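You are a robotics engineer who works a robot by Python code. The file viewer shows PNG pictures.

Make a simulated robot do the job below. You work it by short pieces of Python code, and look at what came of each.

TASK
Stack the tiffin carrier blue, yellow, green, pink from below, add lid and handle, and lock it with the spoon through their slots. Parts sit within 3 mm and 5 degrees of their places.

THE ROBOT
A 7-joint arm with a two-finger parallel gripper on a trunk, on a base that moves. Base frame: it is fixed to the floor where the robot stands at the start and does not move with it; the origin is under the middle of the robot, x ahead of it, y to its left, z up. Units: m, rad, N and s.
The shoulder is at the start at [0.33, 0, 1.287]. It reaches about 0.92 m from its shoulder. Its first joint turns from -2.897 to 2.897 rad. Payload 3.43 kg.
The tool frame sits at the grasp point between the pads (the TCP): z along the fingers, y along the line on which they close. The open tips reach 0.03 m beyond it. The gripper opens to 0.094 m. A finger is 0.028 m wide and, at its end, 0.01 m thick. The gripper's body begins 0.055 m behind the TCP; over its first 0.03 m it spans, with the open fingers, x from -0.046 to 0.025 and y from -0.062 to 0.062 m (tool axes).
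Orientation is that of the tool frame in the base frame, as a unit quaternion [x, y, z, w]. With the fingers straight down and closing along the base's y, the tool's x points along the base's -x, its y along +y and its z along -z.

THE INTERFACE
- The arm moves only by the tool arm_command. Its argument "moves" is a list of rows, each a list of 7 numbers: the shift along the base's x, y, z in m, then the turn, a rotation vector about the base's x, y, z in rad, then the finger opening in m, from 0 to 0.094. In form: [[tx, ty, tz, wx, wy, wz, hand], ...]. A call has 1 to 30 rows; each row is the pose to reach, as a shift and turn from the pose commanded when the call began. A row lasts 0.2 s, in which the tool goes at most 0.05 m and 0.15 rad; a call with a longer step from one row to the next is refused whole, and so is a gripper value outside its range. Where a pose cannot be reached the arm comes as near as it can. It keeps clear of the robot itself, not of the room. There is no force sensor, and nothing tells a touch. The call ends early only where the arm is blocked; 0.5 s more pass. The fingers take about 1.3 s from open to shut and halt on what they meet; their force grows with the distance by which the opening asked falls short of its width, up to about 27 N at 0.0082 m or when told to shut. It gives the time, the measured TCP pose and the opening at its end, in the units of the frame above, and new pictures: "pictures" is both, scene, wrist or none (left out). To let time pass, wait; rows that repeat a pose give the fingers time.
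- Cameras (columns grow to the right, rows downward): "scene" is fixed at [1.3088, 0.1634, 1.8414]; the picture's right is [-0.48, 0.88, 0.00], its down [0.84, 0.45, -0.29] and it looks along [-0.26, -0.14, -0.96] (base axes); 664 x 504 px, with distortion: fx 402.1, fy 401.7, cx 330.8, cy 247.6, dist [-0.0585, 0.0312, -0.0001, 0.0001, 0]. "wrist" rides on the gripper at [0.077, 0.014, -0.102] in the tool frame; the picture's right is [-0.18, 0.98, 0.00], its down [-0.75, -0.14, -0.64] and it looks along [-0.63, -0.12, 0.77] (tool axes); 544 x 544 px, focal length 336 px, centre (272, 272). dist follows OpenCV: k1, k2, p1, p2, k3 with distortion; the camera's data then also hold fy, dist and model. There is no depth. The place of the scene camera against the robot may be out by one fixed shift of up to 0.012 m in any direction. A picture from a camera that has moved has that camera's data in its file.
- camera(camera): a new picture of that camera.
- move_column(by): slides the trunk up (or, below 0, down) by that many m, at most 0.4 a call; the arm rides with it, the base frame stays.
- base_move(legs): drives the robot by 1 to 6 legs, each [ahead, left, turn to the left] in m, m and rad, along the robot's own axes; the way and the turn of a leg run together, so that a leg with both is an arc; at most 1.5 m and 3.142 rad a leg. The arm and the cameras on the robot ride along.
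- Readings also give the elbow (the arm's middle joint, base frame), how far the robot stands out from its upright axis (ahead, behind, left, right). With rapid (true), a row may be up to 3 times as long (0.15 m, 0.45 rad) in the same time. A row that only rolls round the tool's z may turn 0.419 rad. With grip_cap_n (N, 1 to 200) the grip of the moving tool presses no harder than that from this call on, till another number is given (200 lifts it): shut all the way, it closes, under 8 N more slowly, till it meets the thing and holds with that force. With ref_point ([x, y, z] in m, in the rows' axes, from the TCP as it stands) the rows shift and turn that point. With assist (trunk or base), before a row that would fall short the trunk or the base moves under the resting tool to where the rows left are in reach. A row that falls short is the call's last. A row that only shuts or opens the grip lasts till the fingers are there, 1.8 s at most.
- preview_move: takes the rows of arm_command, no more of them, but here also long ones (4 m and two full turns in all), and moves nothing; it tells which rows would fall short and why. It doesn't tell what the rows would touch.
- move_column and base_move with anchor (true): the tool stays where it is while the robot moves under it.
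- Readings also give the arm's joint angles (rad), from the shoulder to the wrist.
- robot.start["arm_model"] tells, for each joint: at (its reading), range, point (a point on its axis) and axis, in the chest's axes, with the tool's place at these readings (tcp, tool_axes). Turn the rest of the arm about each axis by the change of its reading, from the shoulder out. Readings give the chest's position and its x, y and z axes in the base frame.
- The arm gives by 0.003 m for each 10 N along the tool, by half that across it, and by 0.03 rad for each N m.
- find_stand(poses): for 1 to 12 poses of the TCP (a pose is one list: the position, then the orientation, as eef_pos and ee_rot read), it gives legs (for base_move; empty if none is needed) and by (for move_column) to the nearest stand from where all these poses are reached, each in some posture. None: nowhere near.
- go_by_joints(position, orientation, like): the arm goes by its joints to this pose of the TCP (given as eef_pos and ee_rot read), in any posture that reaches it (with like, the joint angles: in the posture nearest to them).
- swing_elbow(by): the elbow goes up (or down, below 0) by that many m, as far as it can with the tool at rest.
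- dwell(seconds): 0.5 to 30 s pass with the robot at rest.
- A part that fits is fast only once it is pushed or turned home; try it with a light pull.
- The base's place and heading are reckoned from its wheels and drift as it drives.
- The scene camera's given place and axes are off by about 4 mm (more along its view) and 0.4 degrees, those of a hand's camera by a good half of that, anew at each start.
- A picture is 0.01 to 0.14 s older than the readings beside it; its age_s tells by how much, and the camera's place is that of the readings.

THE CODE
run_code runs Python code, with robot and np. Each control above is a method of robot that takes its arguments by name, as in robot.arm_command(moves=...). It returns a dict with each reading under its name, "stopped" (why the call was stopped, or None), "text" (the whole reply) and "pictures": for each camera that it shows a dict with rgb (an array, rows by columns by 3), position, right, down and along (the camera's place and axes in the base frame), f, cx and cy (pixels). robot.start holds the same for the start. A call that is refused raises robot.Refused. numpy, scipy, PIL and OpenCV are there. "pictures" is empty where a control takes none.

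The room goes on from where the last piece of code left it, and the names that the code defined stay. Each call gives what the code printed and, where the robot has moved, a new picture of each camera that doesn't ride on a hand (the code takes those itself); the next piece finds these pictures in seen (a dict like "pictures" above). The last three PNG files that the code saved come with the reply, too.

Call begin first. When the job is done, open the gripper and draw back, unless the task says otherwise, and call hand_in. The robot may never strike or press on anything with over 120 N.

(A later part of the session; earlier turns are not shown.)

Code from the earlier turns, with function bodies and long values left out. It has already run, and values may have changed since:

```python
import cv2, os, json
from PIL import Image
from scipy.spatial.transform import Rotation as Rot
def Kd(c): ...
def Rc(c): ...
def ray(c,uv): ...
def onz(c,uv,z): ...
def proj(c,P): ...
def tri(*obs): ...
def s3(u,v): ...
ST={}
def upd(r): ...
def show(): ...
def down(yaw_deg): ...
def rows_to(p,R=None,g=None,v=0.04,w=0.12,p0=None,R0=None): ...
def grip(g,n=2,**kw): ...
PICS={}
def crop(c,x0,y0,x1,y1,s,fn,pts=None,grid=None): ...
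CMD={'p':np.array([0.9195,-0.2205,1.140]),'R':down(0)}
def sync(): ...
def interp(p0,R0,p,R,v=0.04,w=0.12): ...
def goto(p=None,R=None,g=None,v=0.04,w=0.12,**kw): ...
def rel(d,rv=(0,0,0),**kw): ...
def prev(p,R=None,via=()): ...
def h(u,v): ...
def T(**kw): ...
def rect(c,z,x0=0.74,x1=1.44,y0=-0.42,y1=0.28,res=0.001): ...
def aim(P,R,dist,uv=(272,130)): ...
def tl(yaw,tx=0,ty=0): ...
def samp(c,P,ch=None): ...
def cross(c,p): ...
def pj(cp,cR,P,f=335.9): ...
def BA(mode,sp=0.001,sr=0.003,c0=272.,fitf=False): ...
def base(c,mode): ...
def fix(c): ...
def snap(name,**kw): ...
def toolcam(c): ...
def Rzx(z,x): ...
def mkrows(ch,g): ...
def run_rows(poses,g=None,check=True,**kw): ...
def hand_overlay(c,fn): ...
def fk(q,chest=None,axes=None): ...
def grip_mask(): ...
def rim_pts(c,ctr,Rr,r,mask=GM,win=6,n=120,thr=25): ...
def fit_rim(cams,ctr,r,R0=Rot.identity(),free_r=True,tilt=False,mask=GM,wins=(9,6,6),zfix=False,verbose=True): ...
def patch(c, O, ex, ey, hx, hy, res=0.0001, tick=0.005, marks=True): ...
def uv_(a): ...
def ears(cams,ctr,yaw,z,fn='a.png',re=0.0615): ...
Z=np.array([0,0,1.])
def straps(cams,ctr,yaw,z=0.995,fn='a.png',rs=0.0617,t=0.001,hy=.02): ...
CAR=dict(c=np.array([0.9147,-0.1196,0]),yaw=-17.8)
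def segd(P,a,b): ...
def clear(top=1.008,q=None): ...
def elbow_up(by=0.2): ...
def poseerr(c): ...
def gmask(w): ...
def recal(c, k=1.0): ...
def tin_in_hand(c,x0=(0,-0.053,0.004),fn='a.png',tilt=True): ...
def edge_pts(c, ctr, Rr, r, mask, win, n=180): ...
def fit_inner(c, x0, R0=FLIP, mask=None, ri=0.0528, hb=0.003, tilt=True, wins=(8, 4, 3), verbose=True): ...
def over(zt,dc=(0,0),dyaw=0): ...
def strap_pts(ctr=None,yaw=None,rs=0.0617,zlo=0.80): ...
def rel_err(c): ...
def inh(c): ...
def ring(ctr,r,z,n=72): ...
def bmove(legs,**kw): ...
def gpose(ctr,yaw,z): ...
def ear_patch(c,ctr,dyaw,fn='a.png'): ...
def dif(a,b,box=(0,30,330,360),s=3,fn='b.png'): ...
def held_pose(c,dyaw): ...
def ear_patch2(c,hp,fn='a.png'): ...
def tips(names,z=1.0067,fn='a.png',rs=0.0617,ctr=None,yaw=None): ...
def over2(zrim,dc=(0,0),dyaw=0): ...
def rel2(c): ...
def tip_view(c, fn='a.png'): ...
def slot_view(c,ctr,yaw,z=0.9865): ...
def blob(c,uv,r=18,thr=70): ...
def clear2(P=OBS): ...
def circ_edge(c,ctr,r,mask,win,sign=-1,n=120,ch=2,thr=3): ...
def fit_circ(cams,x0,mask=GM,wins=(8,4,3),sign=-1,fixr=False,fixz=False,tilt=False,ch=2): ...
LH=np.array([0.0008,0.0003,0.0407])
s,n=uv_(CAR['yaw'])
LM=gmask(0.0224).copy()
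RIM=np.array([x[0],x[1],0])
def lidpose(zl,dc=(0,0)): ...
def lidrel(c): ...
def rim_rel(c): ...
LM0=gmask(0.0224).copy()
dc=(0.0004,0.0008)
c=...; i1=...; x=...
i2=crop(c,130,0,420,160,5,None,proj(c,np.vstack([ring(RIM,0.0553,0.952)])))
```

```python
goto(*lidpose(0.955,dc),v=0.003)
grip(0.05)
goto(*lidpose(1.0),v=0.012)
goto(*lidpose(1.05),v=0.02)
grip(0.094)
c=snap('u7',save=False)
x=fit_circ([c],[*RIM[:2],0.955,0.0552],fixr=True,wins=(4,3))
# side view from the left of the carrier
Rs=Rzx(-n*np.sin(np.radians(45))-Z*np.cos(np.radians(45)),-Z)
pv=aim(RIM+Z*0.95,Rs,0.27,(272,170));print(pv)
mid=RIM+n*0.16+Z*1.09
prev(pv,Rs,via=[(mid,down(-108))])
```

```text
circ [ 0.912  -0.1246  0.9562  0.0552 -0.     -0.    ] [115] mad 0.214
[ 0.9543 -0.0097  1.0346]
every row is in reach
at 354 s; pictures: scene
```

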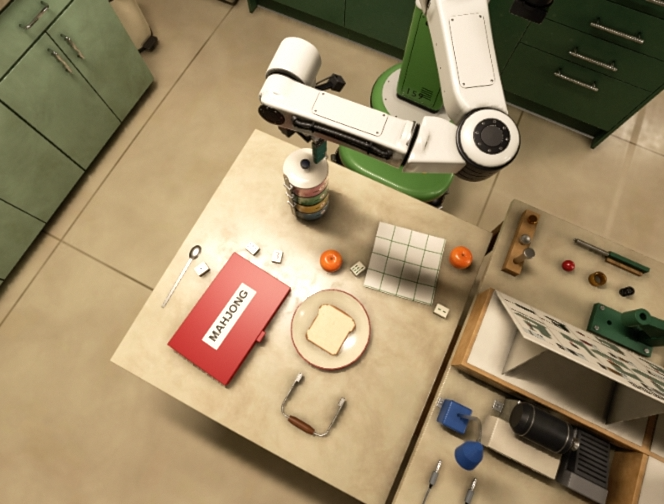

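```python
goto(mid,down(-108));clear();clear2()
a=np.radians(62);Rs=Rzx(-n*np.sin(a)-Z*np.cos(a),-Z)
pv=aim(RIM+Z*0.952,Rs,0.26,(272,185));print(pv)
goto(pv+Z*0.08+n*0.02,Rs);clear();clear2()
goto(pv,Rs,v=0.025);clear();clear2()
c=snap('u8');poseerr(c);print(c['position'])
Image.fromarray(patch(c,RIM+Z*0.955+n*0.03,-s,-Z,.075,.06,res=0.00012)).save('a.png')
```

```text
clear {'upper': 0.371, 'fore': 0.27, 'hp': 0.257, 'hm': 0.285, 'fp': 0.257, 'fm': 0.311} elbow [0.7828 0.3078 1.3091] a6 [-0.7955 -0.606   0.003 ] j [-1.185, 1.431, 1.681, 2.086, -1.398, -1.543, 0.965]
clear2 {'upper': 0.321, 'fore': 0.247, 'hm': 0.363, 'hand': 0.349} elbow [0.7828 0.3078 1.3091] j [-1.185, 1.431, 1.681, 2.086, -1.398, -1.543, 0.965]
[ 0.9584 -0.0004  0.9855]
clear {'upper': 0.332, 'fore': 0.299, 'hp': 0.318, 'hm': 0.319, 'fp': 0.313, 'fm': 0.321} elbow [0.7    0.2733 1.1504] a6 [-0.0605 -0.4711  0.88  ] j [-1.396, 0.965, 1.667, 1.59, -2.042, -1.59, 1.663]
clear2 {'upper': 0.322, 'fore': 0.164, 'hm': 0.173, 'hand': 0.19} elbow [0.7    0.2733 1.1504] j [-1.396, 0.965, 1.667, 1.59, -2.042, -1.59, 1.663]
clear {'upper': 0.313, 'fore': 0.254, 'hp': 0.26, 'hm': 0.271, 'fp': 0.26, 'fm': 0.285} elbow [0.6938 0.2486 1.1187] a6 [ 0.0661 -0.5046  0.8608] j [-1.4, 0.864, 1.766, 1.478, -1.943, -1.538, 1.794]
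clear2 {'upper': 0.323, 'fore': 0.173, 'hm': 0.187, 'hand': 0.201} elbow [0.6938 0.2486 1.1187] j [-1.4, 0.864, 1.766, 1.478, -1.943, -1.538, 1.794]
true-cmd [-0.0015 -0.0023 -0.0008] [ 0.0006 -0.0045 -0.0025]
[1.007  0.1108 0.9664]
at 361 s; pictures: scene, u8.png, a.png
```

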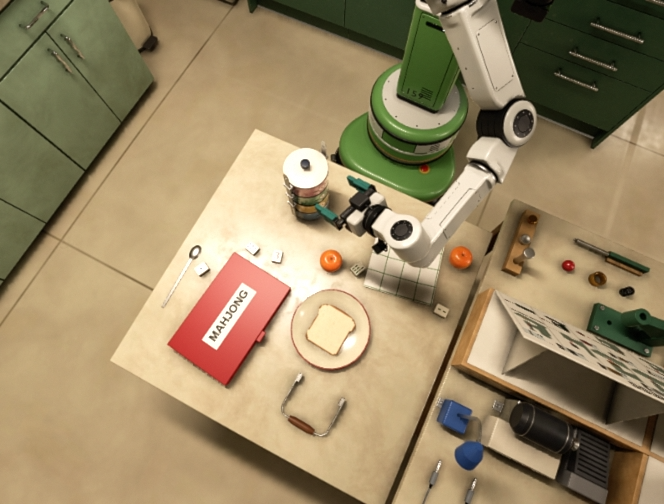

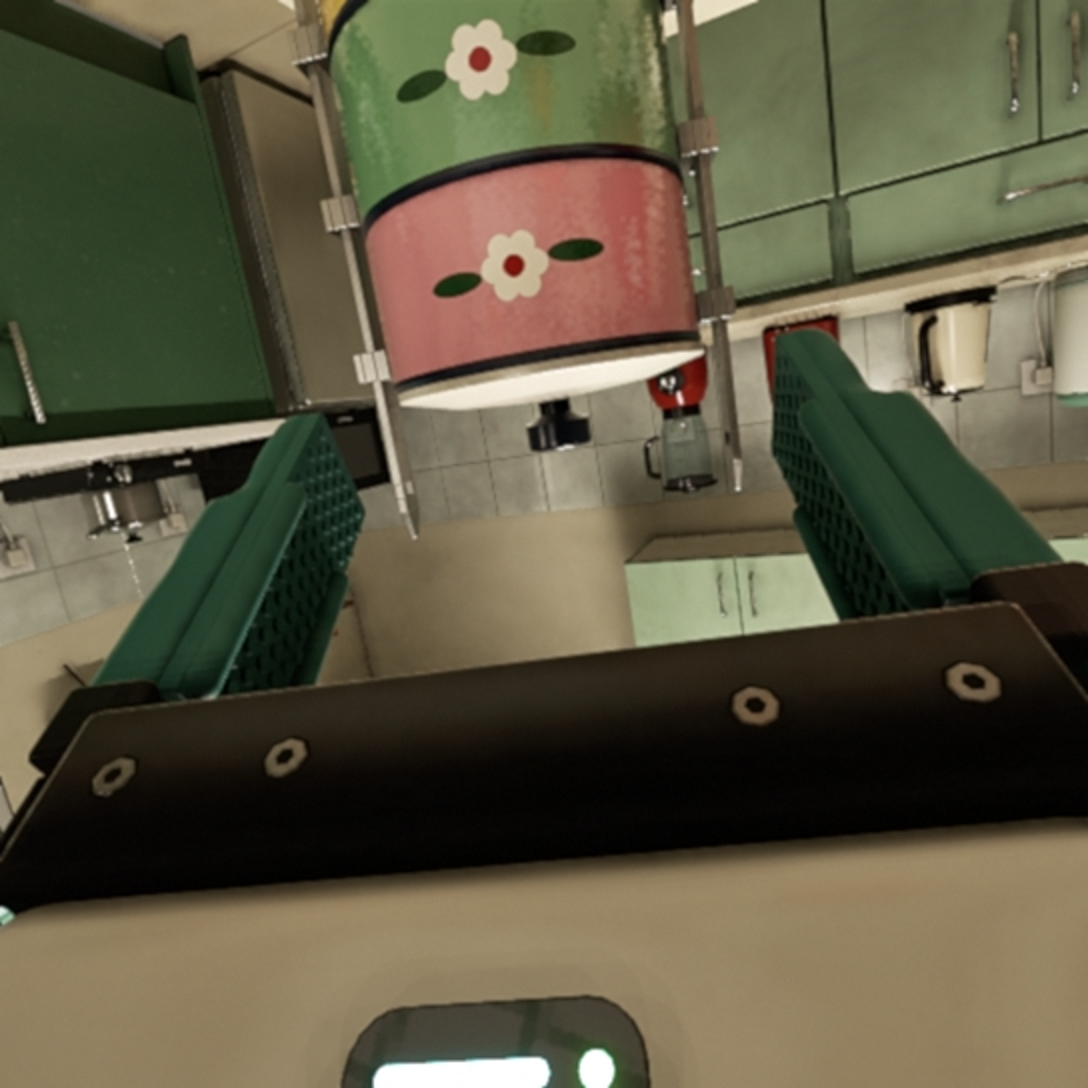

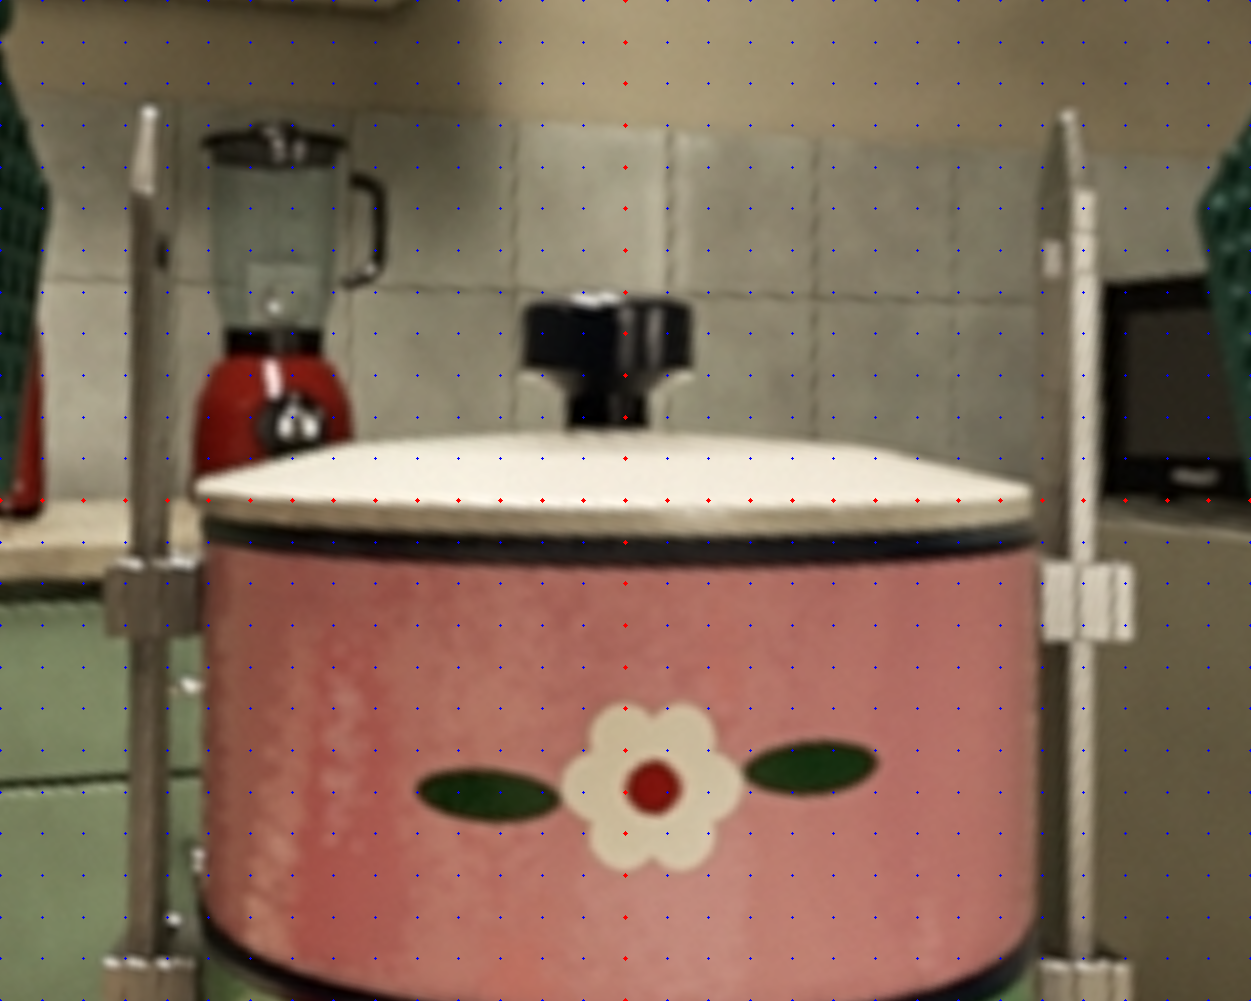

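```python
goto(pv+Z*0.10+n*0.04,Rs)
goto([1.0,0.04,1.11],down(-90))
goto([1.05,0.03,1.11],down(-45))
bmove([[0.05,0.025,0.014],[0.205,0,0]])
goto([1.38,0.14,1.02],down(0));clear2()
r=upd(robot.move_column(by=-0.14,anchor=True));clear2();clear();show()
c=snap('h0');poseerr(c)
```

```text
err [-0.0035 -0.0016  0.0019] [ 0.0018 -0.0029 -0.0026]
t 370.9 p [1.3004 0.0632 1.1109] q [ 0.3821  0.9241 -0.001  -0.001 ] w 0.0939 
 j [-1.033, 1.395, 1.541, 1.785, -1.407, -1.639, 0.037] elbow [1.0771, 0.3063, 1.3005] base [0.5306, 0.0117, 0.002] chest [0.8595, 0.011, 1.3641]
[0.864, 0.45, 0.372, 0.324]
clear2 {'upper': 0.129, 'fore': 0.129, 'hm': 0.291, 'hand': 0.234} elbow [1.0853 0.2848 1.251 ] j [-0.986, 1.258, 1.543, 1.349, -1.265, -1.532, -0.367]
clear2 {'upper': 0.088, 'fore': 0.098, 'hm': 0.295, 'hand': 0.235} elbow [1.093  0.2976 1.1956] j [-0.986, 1.426, 1.429, 1.422, -1.41, -1.689, -0.415]
clear {'upper': 0.2, 'fore': 0.427, 'hp': 0.442, 'hm': 0.494, 'fp': 0.437, 'fm': 0.475} elbow [1.093  0.2976 1.1956] a6 [-0.4039 -0.9148  0.0044] j [-0.986, 1.426, 1.429, 1.422, -1.41, -1.689, -0.415]
t 375.2 p [1.3797 0.1385 1.0216] q [ 0.     1.    -0.002 -0.002] w 0.0939 
 j [-0.986, 1.426, 1.429, 1.422, -1.41, -1.689, -0.415] elbow [1.0935, 0.2972, 1.197] base [0.5305, 0.0117, 0.002] chest [0.8593, 0.0114, 1.2436]
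true-cmd [ 0.0005 -0.0001  0.0014] [-0.0043  0.0034  0.    ]
at 376 s; pictures: scene, h0.png
```

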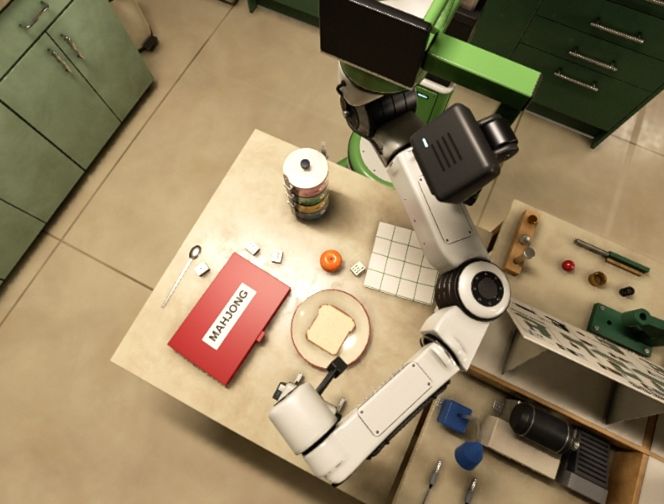

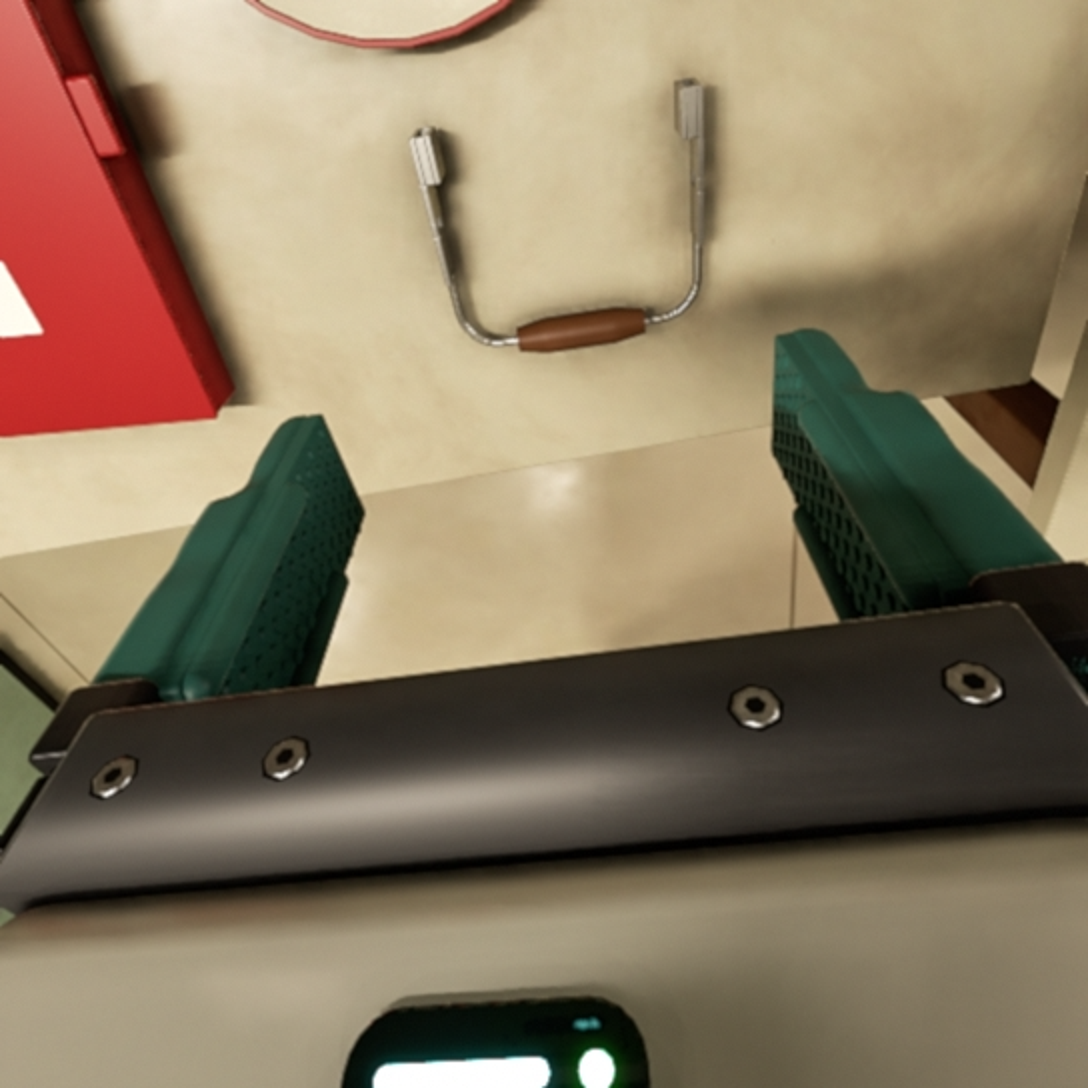

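```python
goto([1.385,0.155,0.88],down(0));clear2();c=snap('h1');poseerr(c);recal(c,0.5)
goto([1.31,0.155,0.84],down(0));clear2();c=snap('h2');poseerr(c)
goto([1.40,0.15,0.87],down(-90));clear2();c=snap('h3',save=False);poseerr(c)
goto([1.40,0.16,0.87],down(0));
goto([1.40,0.16,0.87],down(88));clear2();c=snap('h4');poseerr(c)
```

```text
clear2 {'upper': 0.087, 'fore': 0.087, 'hm': 0.207, 'hand': 0.216} elbow [1.0845 0.2846 1.1186] j [-0.986, 1.246, 1.548, 1.292, -1.257, -1.506, -0.311]
true-cmd [0.0019 0.0006 0.0014] [-0.0032  0.004  -0.0004]
clear2 {'upper': 0.066, 'fore': 0.056, 'hm': 0.183, 'hand': 0.21} elbow [1.0246 0.3121 1.091 ] j [-1.176, 1.169, 1.663, 1.548, -1.169, -1.478, -0.408]
true-cmd [ 0.001  -0.0011  0.0014] [-0.0018  0.0014 -0.0001]
clear2 {'upper': 0.095, 'fore': 0.099, 'hm': 0.214, 'hand': 0.225} elbow [1.1022 0.2759 1.1392] j [-0.93, 1.312, 1.663, 1.213, -1.358, -1.4, 1.26]
true-cmd [0.0014 0.001  0.0005] [-0.0006  0.0027  0.0027]
clear2 {'upper': 0.099, 'fore': 0.099, 'hm': 0.201, 'hand': 0.213} elbow [1.0895 0.2718 1.1065] j [-0.949, 1.189, 1.468, 1.211, -1.178, -1.531, -1.791]
true-cmd [0.0005 0.0004 0.0008] [-0.0011  0.0034  0.0041]
at 390 s; pictures: scene, h1.png, h2.png, h4.png
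```

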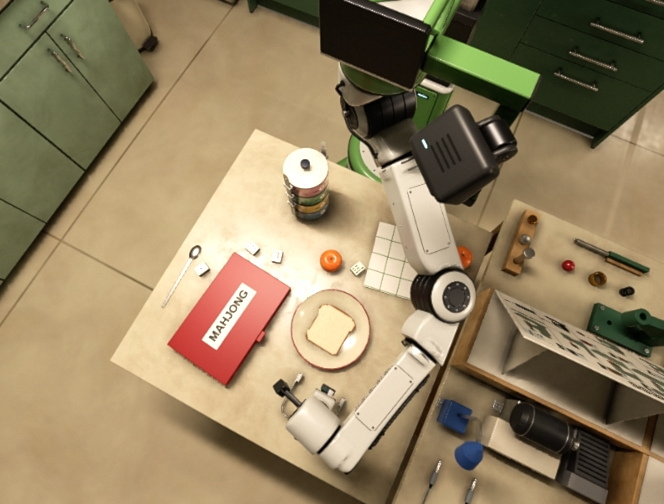

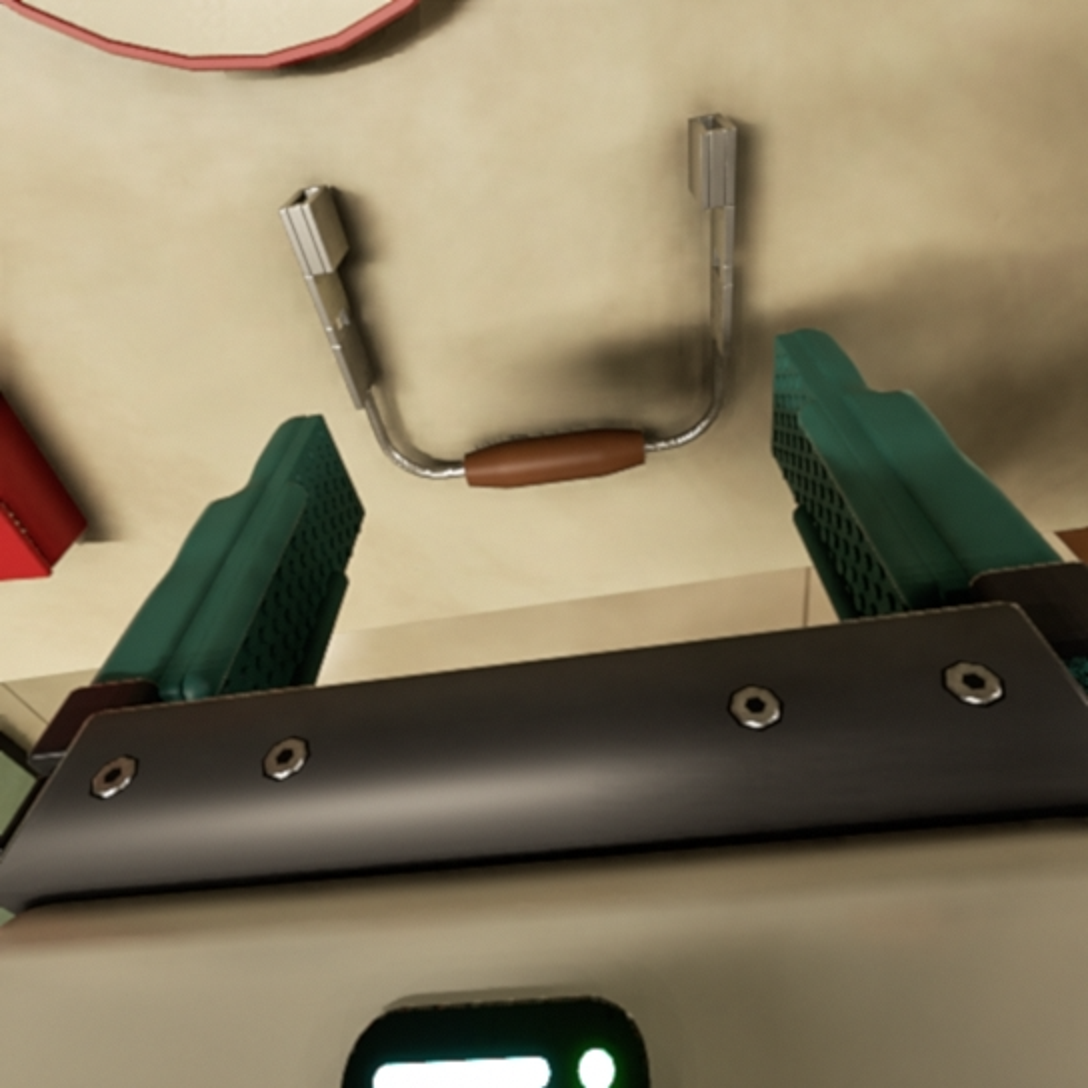

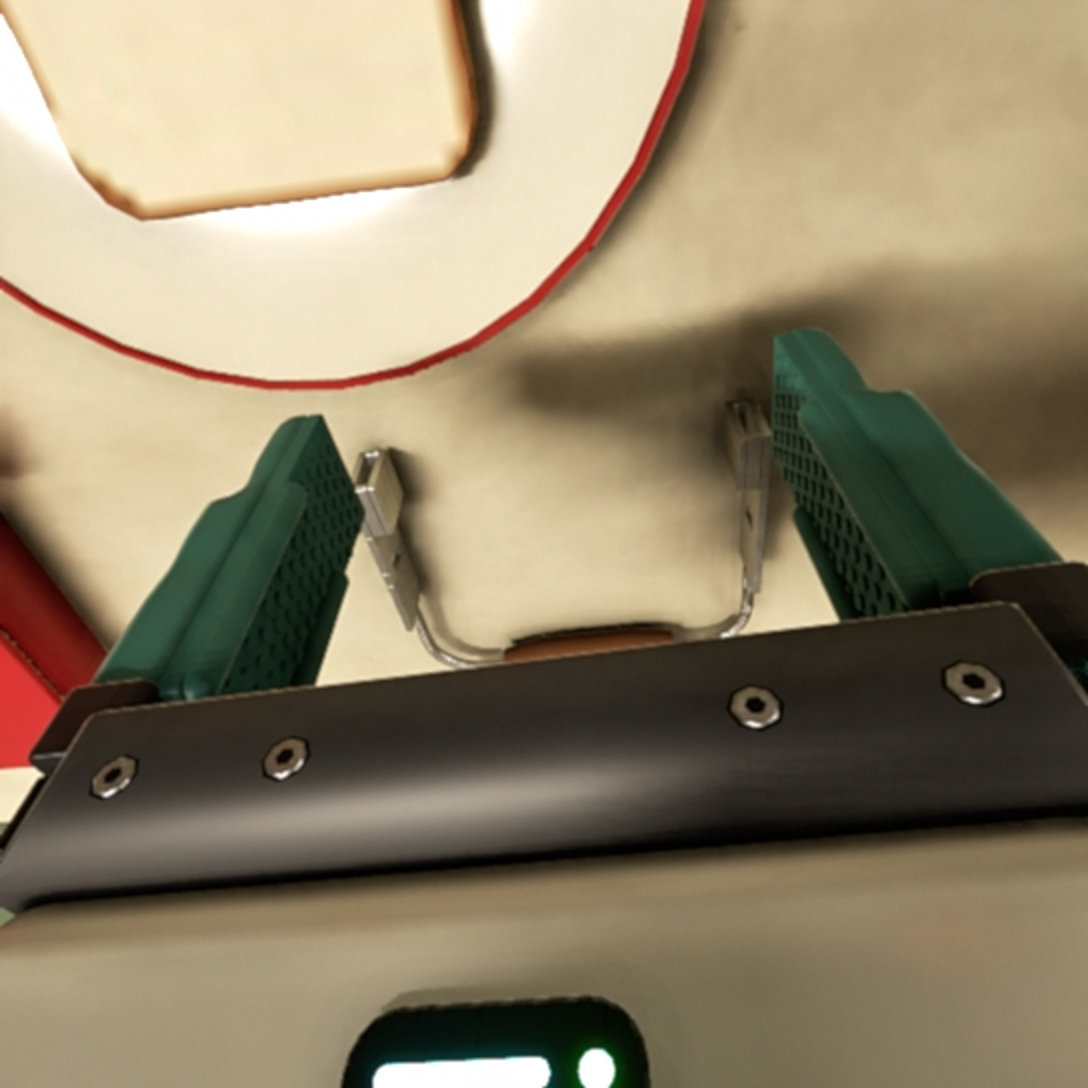

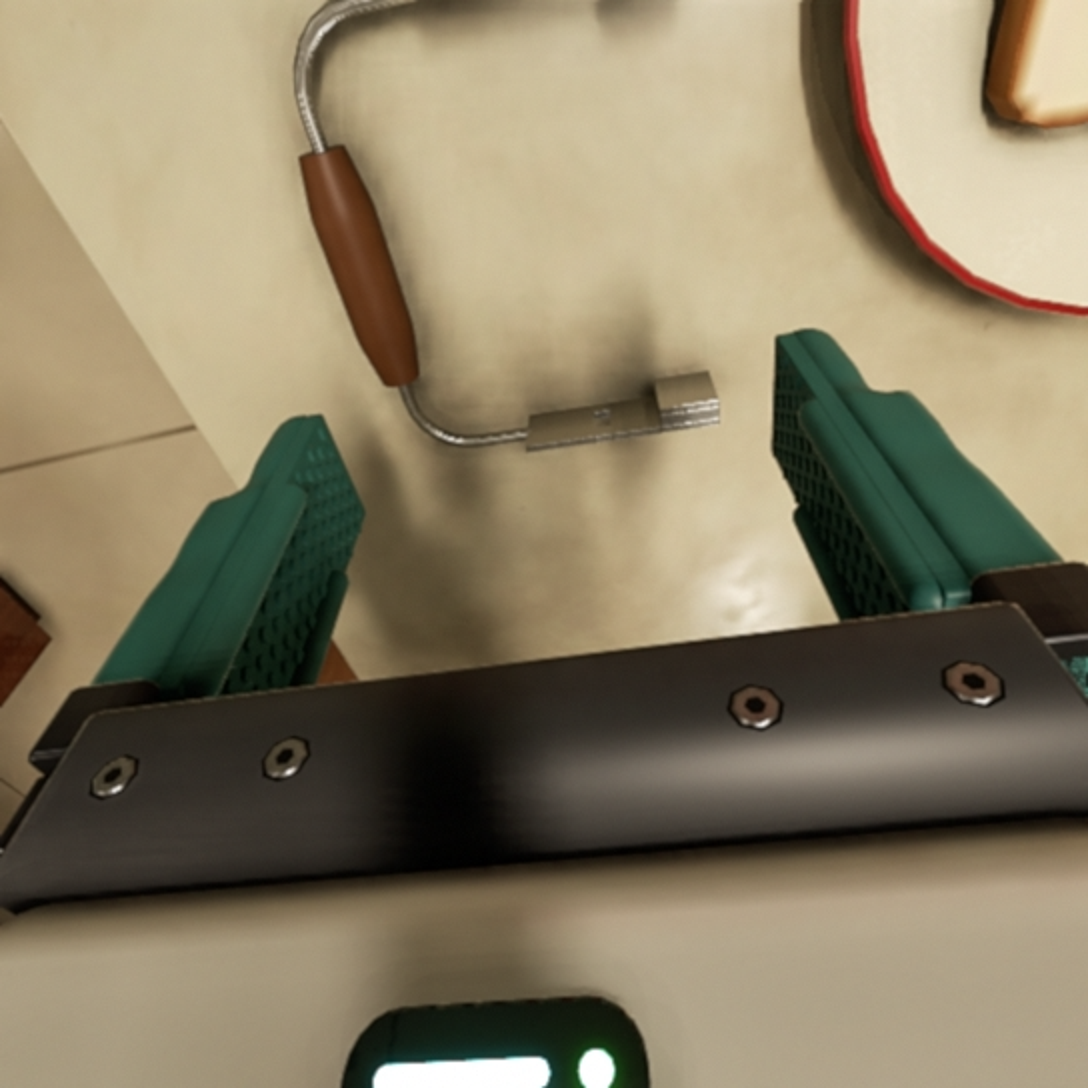

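```python
print('gripL',T(h0=(518,339),h1=(465,470),h4=(321,150)))
print('gripR',T(h0=(646,320),h1=(644,448),h4=(402,383)))
X_,Y_=np.array([1.,0,0]),np.array([0,1.,0])
ims=[patch(PICS[k],[1.41,0.152,0.763],Y_,X_,.08,.075,res=0.0002,tick=0.01) for k in ['h0','h1','h3','h4']]
Image.fromarray(np.vstack([np.hstack(ims[:2]),np.hstack(ims[2:])])).save('a.png')
```

```text
gripL (array([1.455 , 0.1083, 0.7519]), [array([-0.1, -0. ]), array([-0.1, -0.1]), array([-0.2,  0.4])])
gripR (array([1.4569, 0.1808, 0.7534]), [array([-0.2,  0.1]), array([-0. , -0.3]), array([-0.1,  0.3])])
at 390 s; pictures: a.png
```

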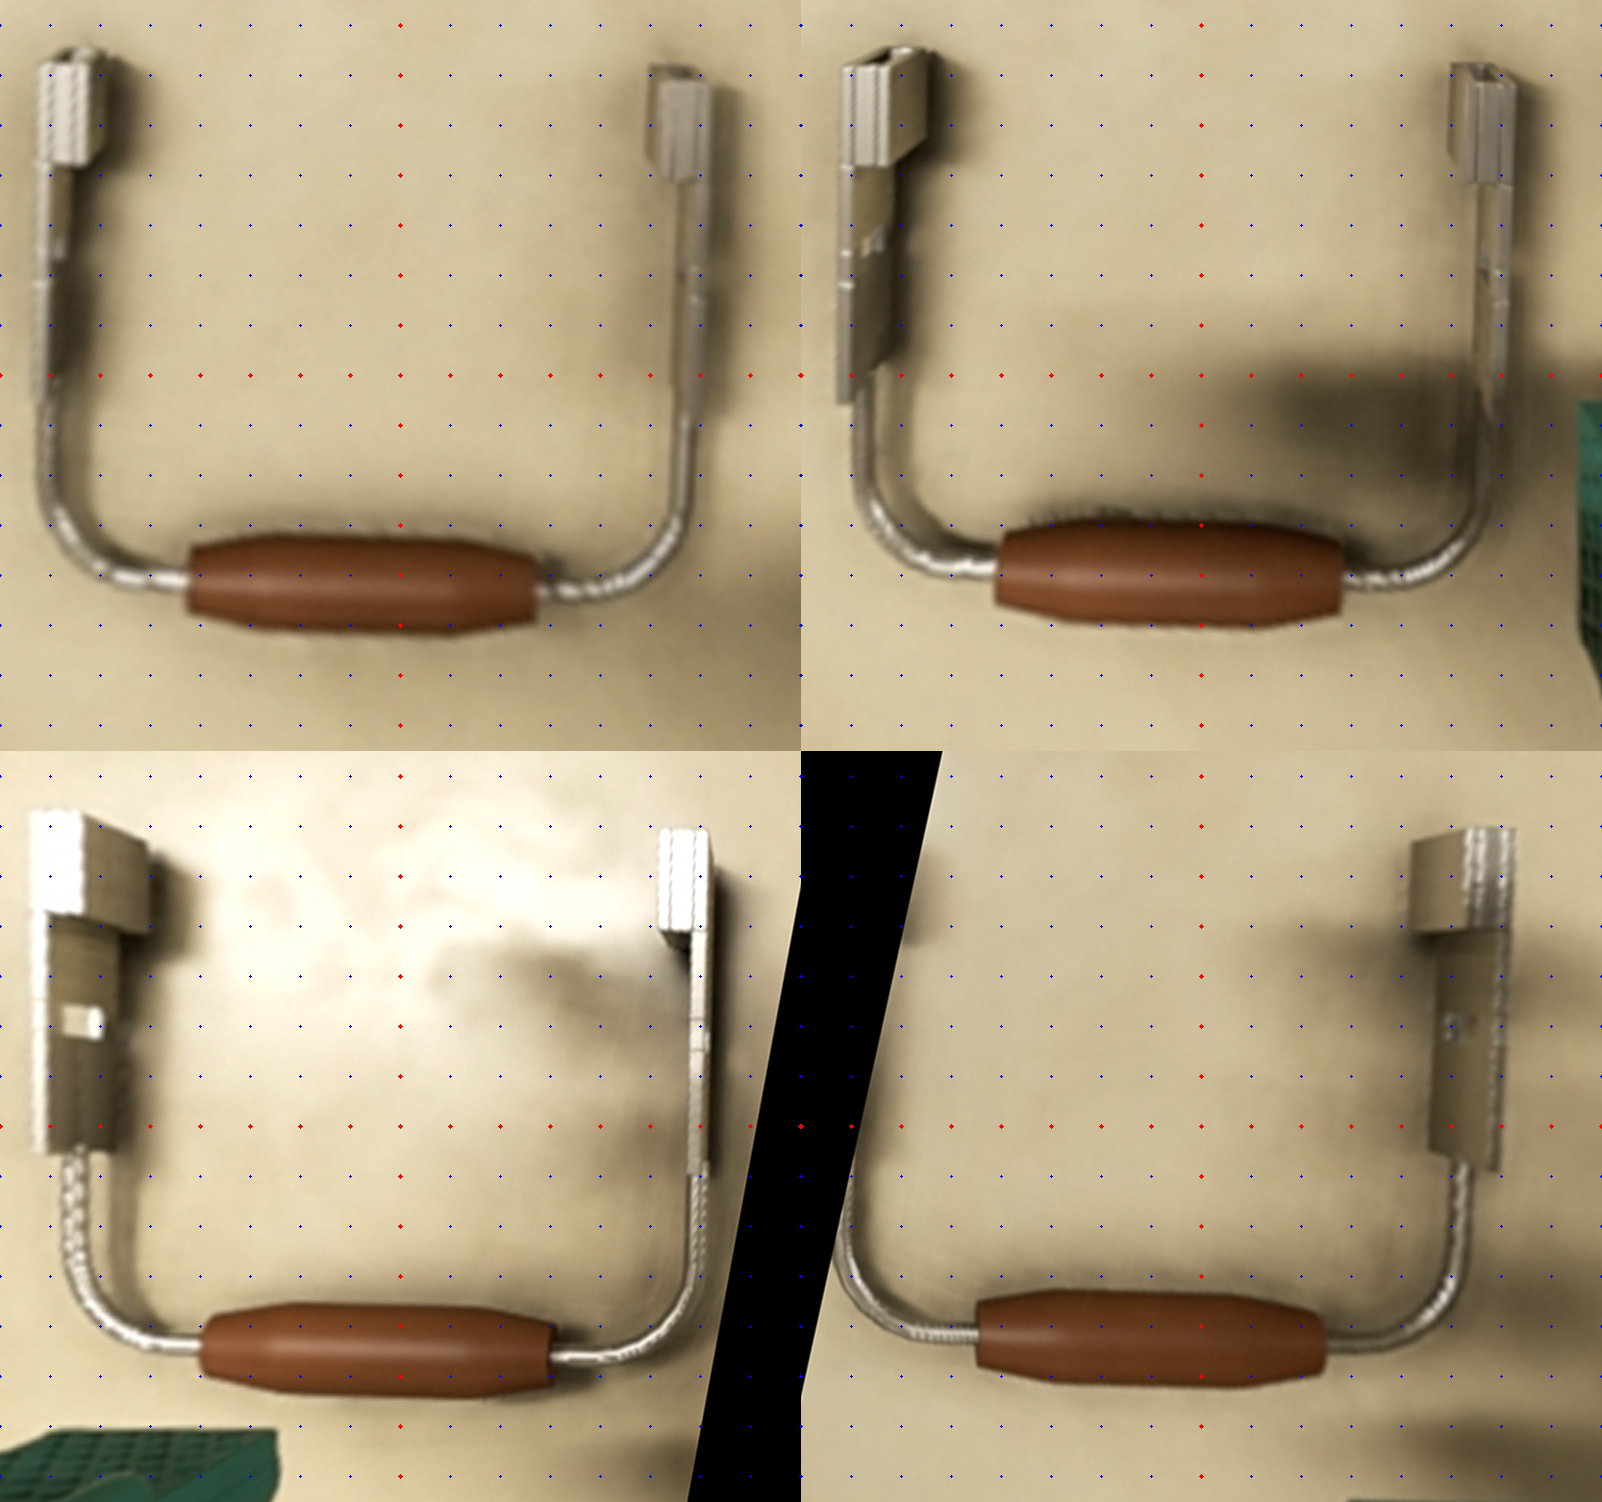

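```python
goto([1.40,0.15,0.90],down(0));goto([1.42,0.14,0.90],down(-90));show()
s,n=uv_(CAR['yaw'])
RA=Rzx(-n,s);RB=Rzx(n,-s)
def prevpath(pts,v=0.12,w=0.35):
    ps=[];p0,R0=CMD['p'],CMD['R']
    for a,b in pts:
        ps+=interp(p0,R0,a,b,v,w);p0,R0=np.array(a,float),b
    return len(ps),robot.preview_move(moves=mkrows(ps[:30],ST['g']))['text']
ch=np.array(ST['r']['chest position'])
def test(shoulder,Rf,vias,side):
    o=ch-np.array(shoulder);p=CAR['c']+side*n*0.02+o
    pts=[(p+Z*1.10+side*n*0.05,v) for v in vias]+[(p+Z*1.14,Rf),(p+Z*1.05,Rf),(p+Z*1.05+side*n*0.08,Rf)]
    print(shoulder,prevpath(pts))
for sh in [(0.6,0.0,1.37),(0.5,0.0,1.37),(0.6,0.15,1.37),(0.5,0.15,1.3),(0.45,0.1,1.15)]:
    print('A-');test(sh,RA,[down(-108),Rzx(-n-Z,-Z+s)],1)
    print('A+');test(sh,RA,[down(0),down(72),Rzx(-n-Z,Z+s)],1)
for sh in [(0.35,-0.5,1.3),(0.4,-0.6,1.3),(0.5,-0.7,1.3),(0.33,-0.3,1.3),(0.33,-0.15,1.3)]:
    print('B');test(sh,RB,[down(-18)],-1)
```

```text
t 396.2 p [1.4208 0.1402 0.8995] q [0.7071 0.7071 0.     0.    ] w 0.0939 
 j [-0.874, 1.344, 1.614, 1.166, -1.377, -1.443, 1.264] elbow [1.1171, 0.2677, 1.1541] base [0.5305, 0.0117, 0.002] chest [0.8582, 0.0126, 1.241]
A-
(0.6, 0.0, 1.37) (12, 'would fall short: row 11, 12 (row 11: joint 6, 7 at its end (1 is at the shoulder); short by 0.018 m and 0.0 rad; another posture of the arm reaches the last pose; with assist the robot looks for a place from which the rows are in reach)')
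A+
(0.6, 0.0, 1.37) (18, 'would fall short: row 11, 12, 13, 14, 15, 16, 17, 18 (row 11: joint 7 at its end (1 is at the shoulder); short by 0.001 m and 0.593 rad; another posture of the arm reaches the last pose; with assist the robot looks for a place from which the rows are in reach)')
A-
(0.5, 0.0, 1.37) (11, 'would fall short: row 10, 11 (row 10: joint 6, 7 at its end (1 is at the shoulder); short by 0.046 m and 0.0 rad; another posture of the arm reaches the last pose; with assist the robot looks for a place from which the rows are in reach)')
A+
(0.5, 0.0, 1.37) (18, 'would fall short: row 11, 12, 13, 14, 15, 16, 17, 18 (row 11: joint 7 at its end (1 is at the shoulder); short by 0.0 m and 0.768 rad; another posture of the arm reaches the last pose; with assist the robot looks for a place from which the rows are in reach)')
A-
(0.6, 0.15, 1.37) (13, 'would fall short: row 12, 13 (row 12: joint 7 at its end (1 is at the shoulder); short by 0.018 m and 0.0 rad; another posture of the arm reaches the last pose; with assist the robot looks for a place from which the rows are in reach)')
A+
(0.6, 0.15, 1.37) (18, 'would fall short: row 11, 12, 13, 14, 15, 17, 18 (row 11: joint 7 at its end (1 is at the shoulder); short by 0.001 m and 0.262 rad; another posture of the arm reaches the last pose; with assist the robot looks for a place from which the rows are in reach)')
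A-
(0.5, 0.15, 1.3) (13, 'every row is in reach')
A+
(0.5, 0.15, 1.3) (18, 'would fall short: row 11, 12, 13, 14 (row 11: joint 7 at its end (1 is at the shoulder); short by 0.002 m and 0.454 rad; another posture of the arm reaches the last pose; with assist the robot looks for a place from which the rows are in reach)')
A-
(0.45, 0.1, 1.15) (13, 'every row is in reach')
A+
(0.45, 0.1, 1.15) (18, 'would fall short: row 11, 12, 13, 14 (row 11: joint 6, 7 at its end (1 is at the shoulder); short by 0.0 m and 0.541 rad; another posture of the arm reaches the last pose; with assist the robot looks for a place from which the rows are in reach)')
B
(0.35, -0.5, 1.3) (11, 'every row is in reach')
B
(0.4, -0.6, 1.3) (11, 'every row is in reach')
B
(0.5, -0.7, 1.3) (11, 'every row is in reach')
B
(0.33, -0.3, 1.3) (11, 'every row is in reach')
B
(0.33, -0.15, 1.3) (11, 'every row is in reach')
at 396 s; pictures: scene
```

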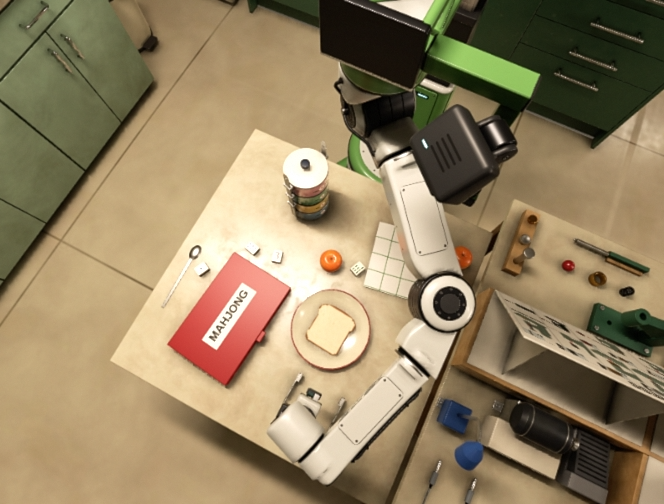

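```python
HM=dict(rs=0.0617,t=0.0049,w=0.0113,L=0.020,pt=0.003,pl=0.068,s0=0.038,s1=0.044,sw=0.0055,g=0.1075)
def hlines(m=HM,full=True):
    L=[]
    for sg in (-1,1):
        a,b=sg*(m['rs']-m['t']),sg*(m['rs']+m['t']);w=m['w']
        for z in (0,m['L']): L+=[((a,-w,z),(a,w,z)),((b,-w,z),(b,w,z)),((a,-w,z),(b,-w,z)),((a,w,z),(b,w,z))]
        for x in (a,b):
            for y in (-w,w): L.append(((x,y,0),(x,y,m['L'])))
        pi=b-sg*m['pt']
        for x in (pi,b):
            for y in (-w,w): L.append(((x,y,m['L']),(x,y,m['pl'])))
            L.append(((x,-w,m['pl']),(x,w,m['pl'])))
        sw=m['sw'];L+=[((pi,-sw,m['s0']),(pi,sw,m['s0'])),((pi,-sw,m['s1']),(pi,sw,m['s1'])),((pi,-sw,m['s0']),(pi,-sw,m['s1'])),((pi,sw,m['s0']),(pi,sw,m['s1']))]
        xw=b-sg*m['pt']/2
        L.append(((xw,0,m['pl']),(xw,0,m['g']-0.022)))
        L.append(((sg*0.036,0,m['g']),(xw-sg*0.022,0,m['g'])))
    return np.array(L,float)
def dots(L,step=0.002):
    return np.vstack([np.linspace(a,b,max(2,int(np.linalg.norm(b-a)/step)+1)) for a,b in L])
def hdots():
    th=np.linspace(0,2*np.pi,16,endpoint=False)
    return np.vstack([dots(hlines())]+[np.c_[np.full(16,x),0.0068*np.cos(th),HM['g']+0.0068*np.sin(th)] for x in (-.036,.036)])
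# handle frame: x along bar, z up the legs, y = z cross x
gc=np.array([1.456,0.1446,0.7526]);ex=np.array([np.sin(np.radians(1.55)),np.cos(np.radians(1.55)),0]);ez=np.array([ex[1],-ex[0],-0.015]);ez/=np.linalg.norm(ez)
HR=Rot.from_matrix(np.array([ex,np.cross(ez,ex),ez]).T);HP=gc-ez*HM['g']
def hview(k,box,s_,P=None,R=None,fn=None,cam=None):
    c=PICS[k] if cam is None else cam
    return crop(c,*box,s_,fn,proj(c,(HP if P is None else P)+(HR if R is None else R).apply(hdots())))
hview('h1',(120,40,390,260),6,fn='a.png');hview('h4',(135,0,375,240),6,fn='b.png');hview('h3',(150,0,440,240),5,fn='c.png');
```

```text
at 396 s; pictures: a.png, b.png, c.png
```

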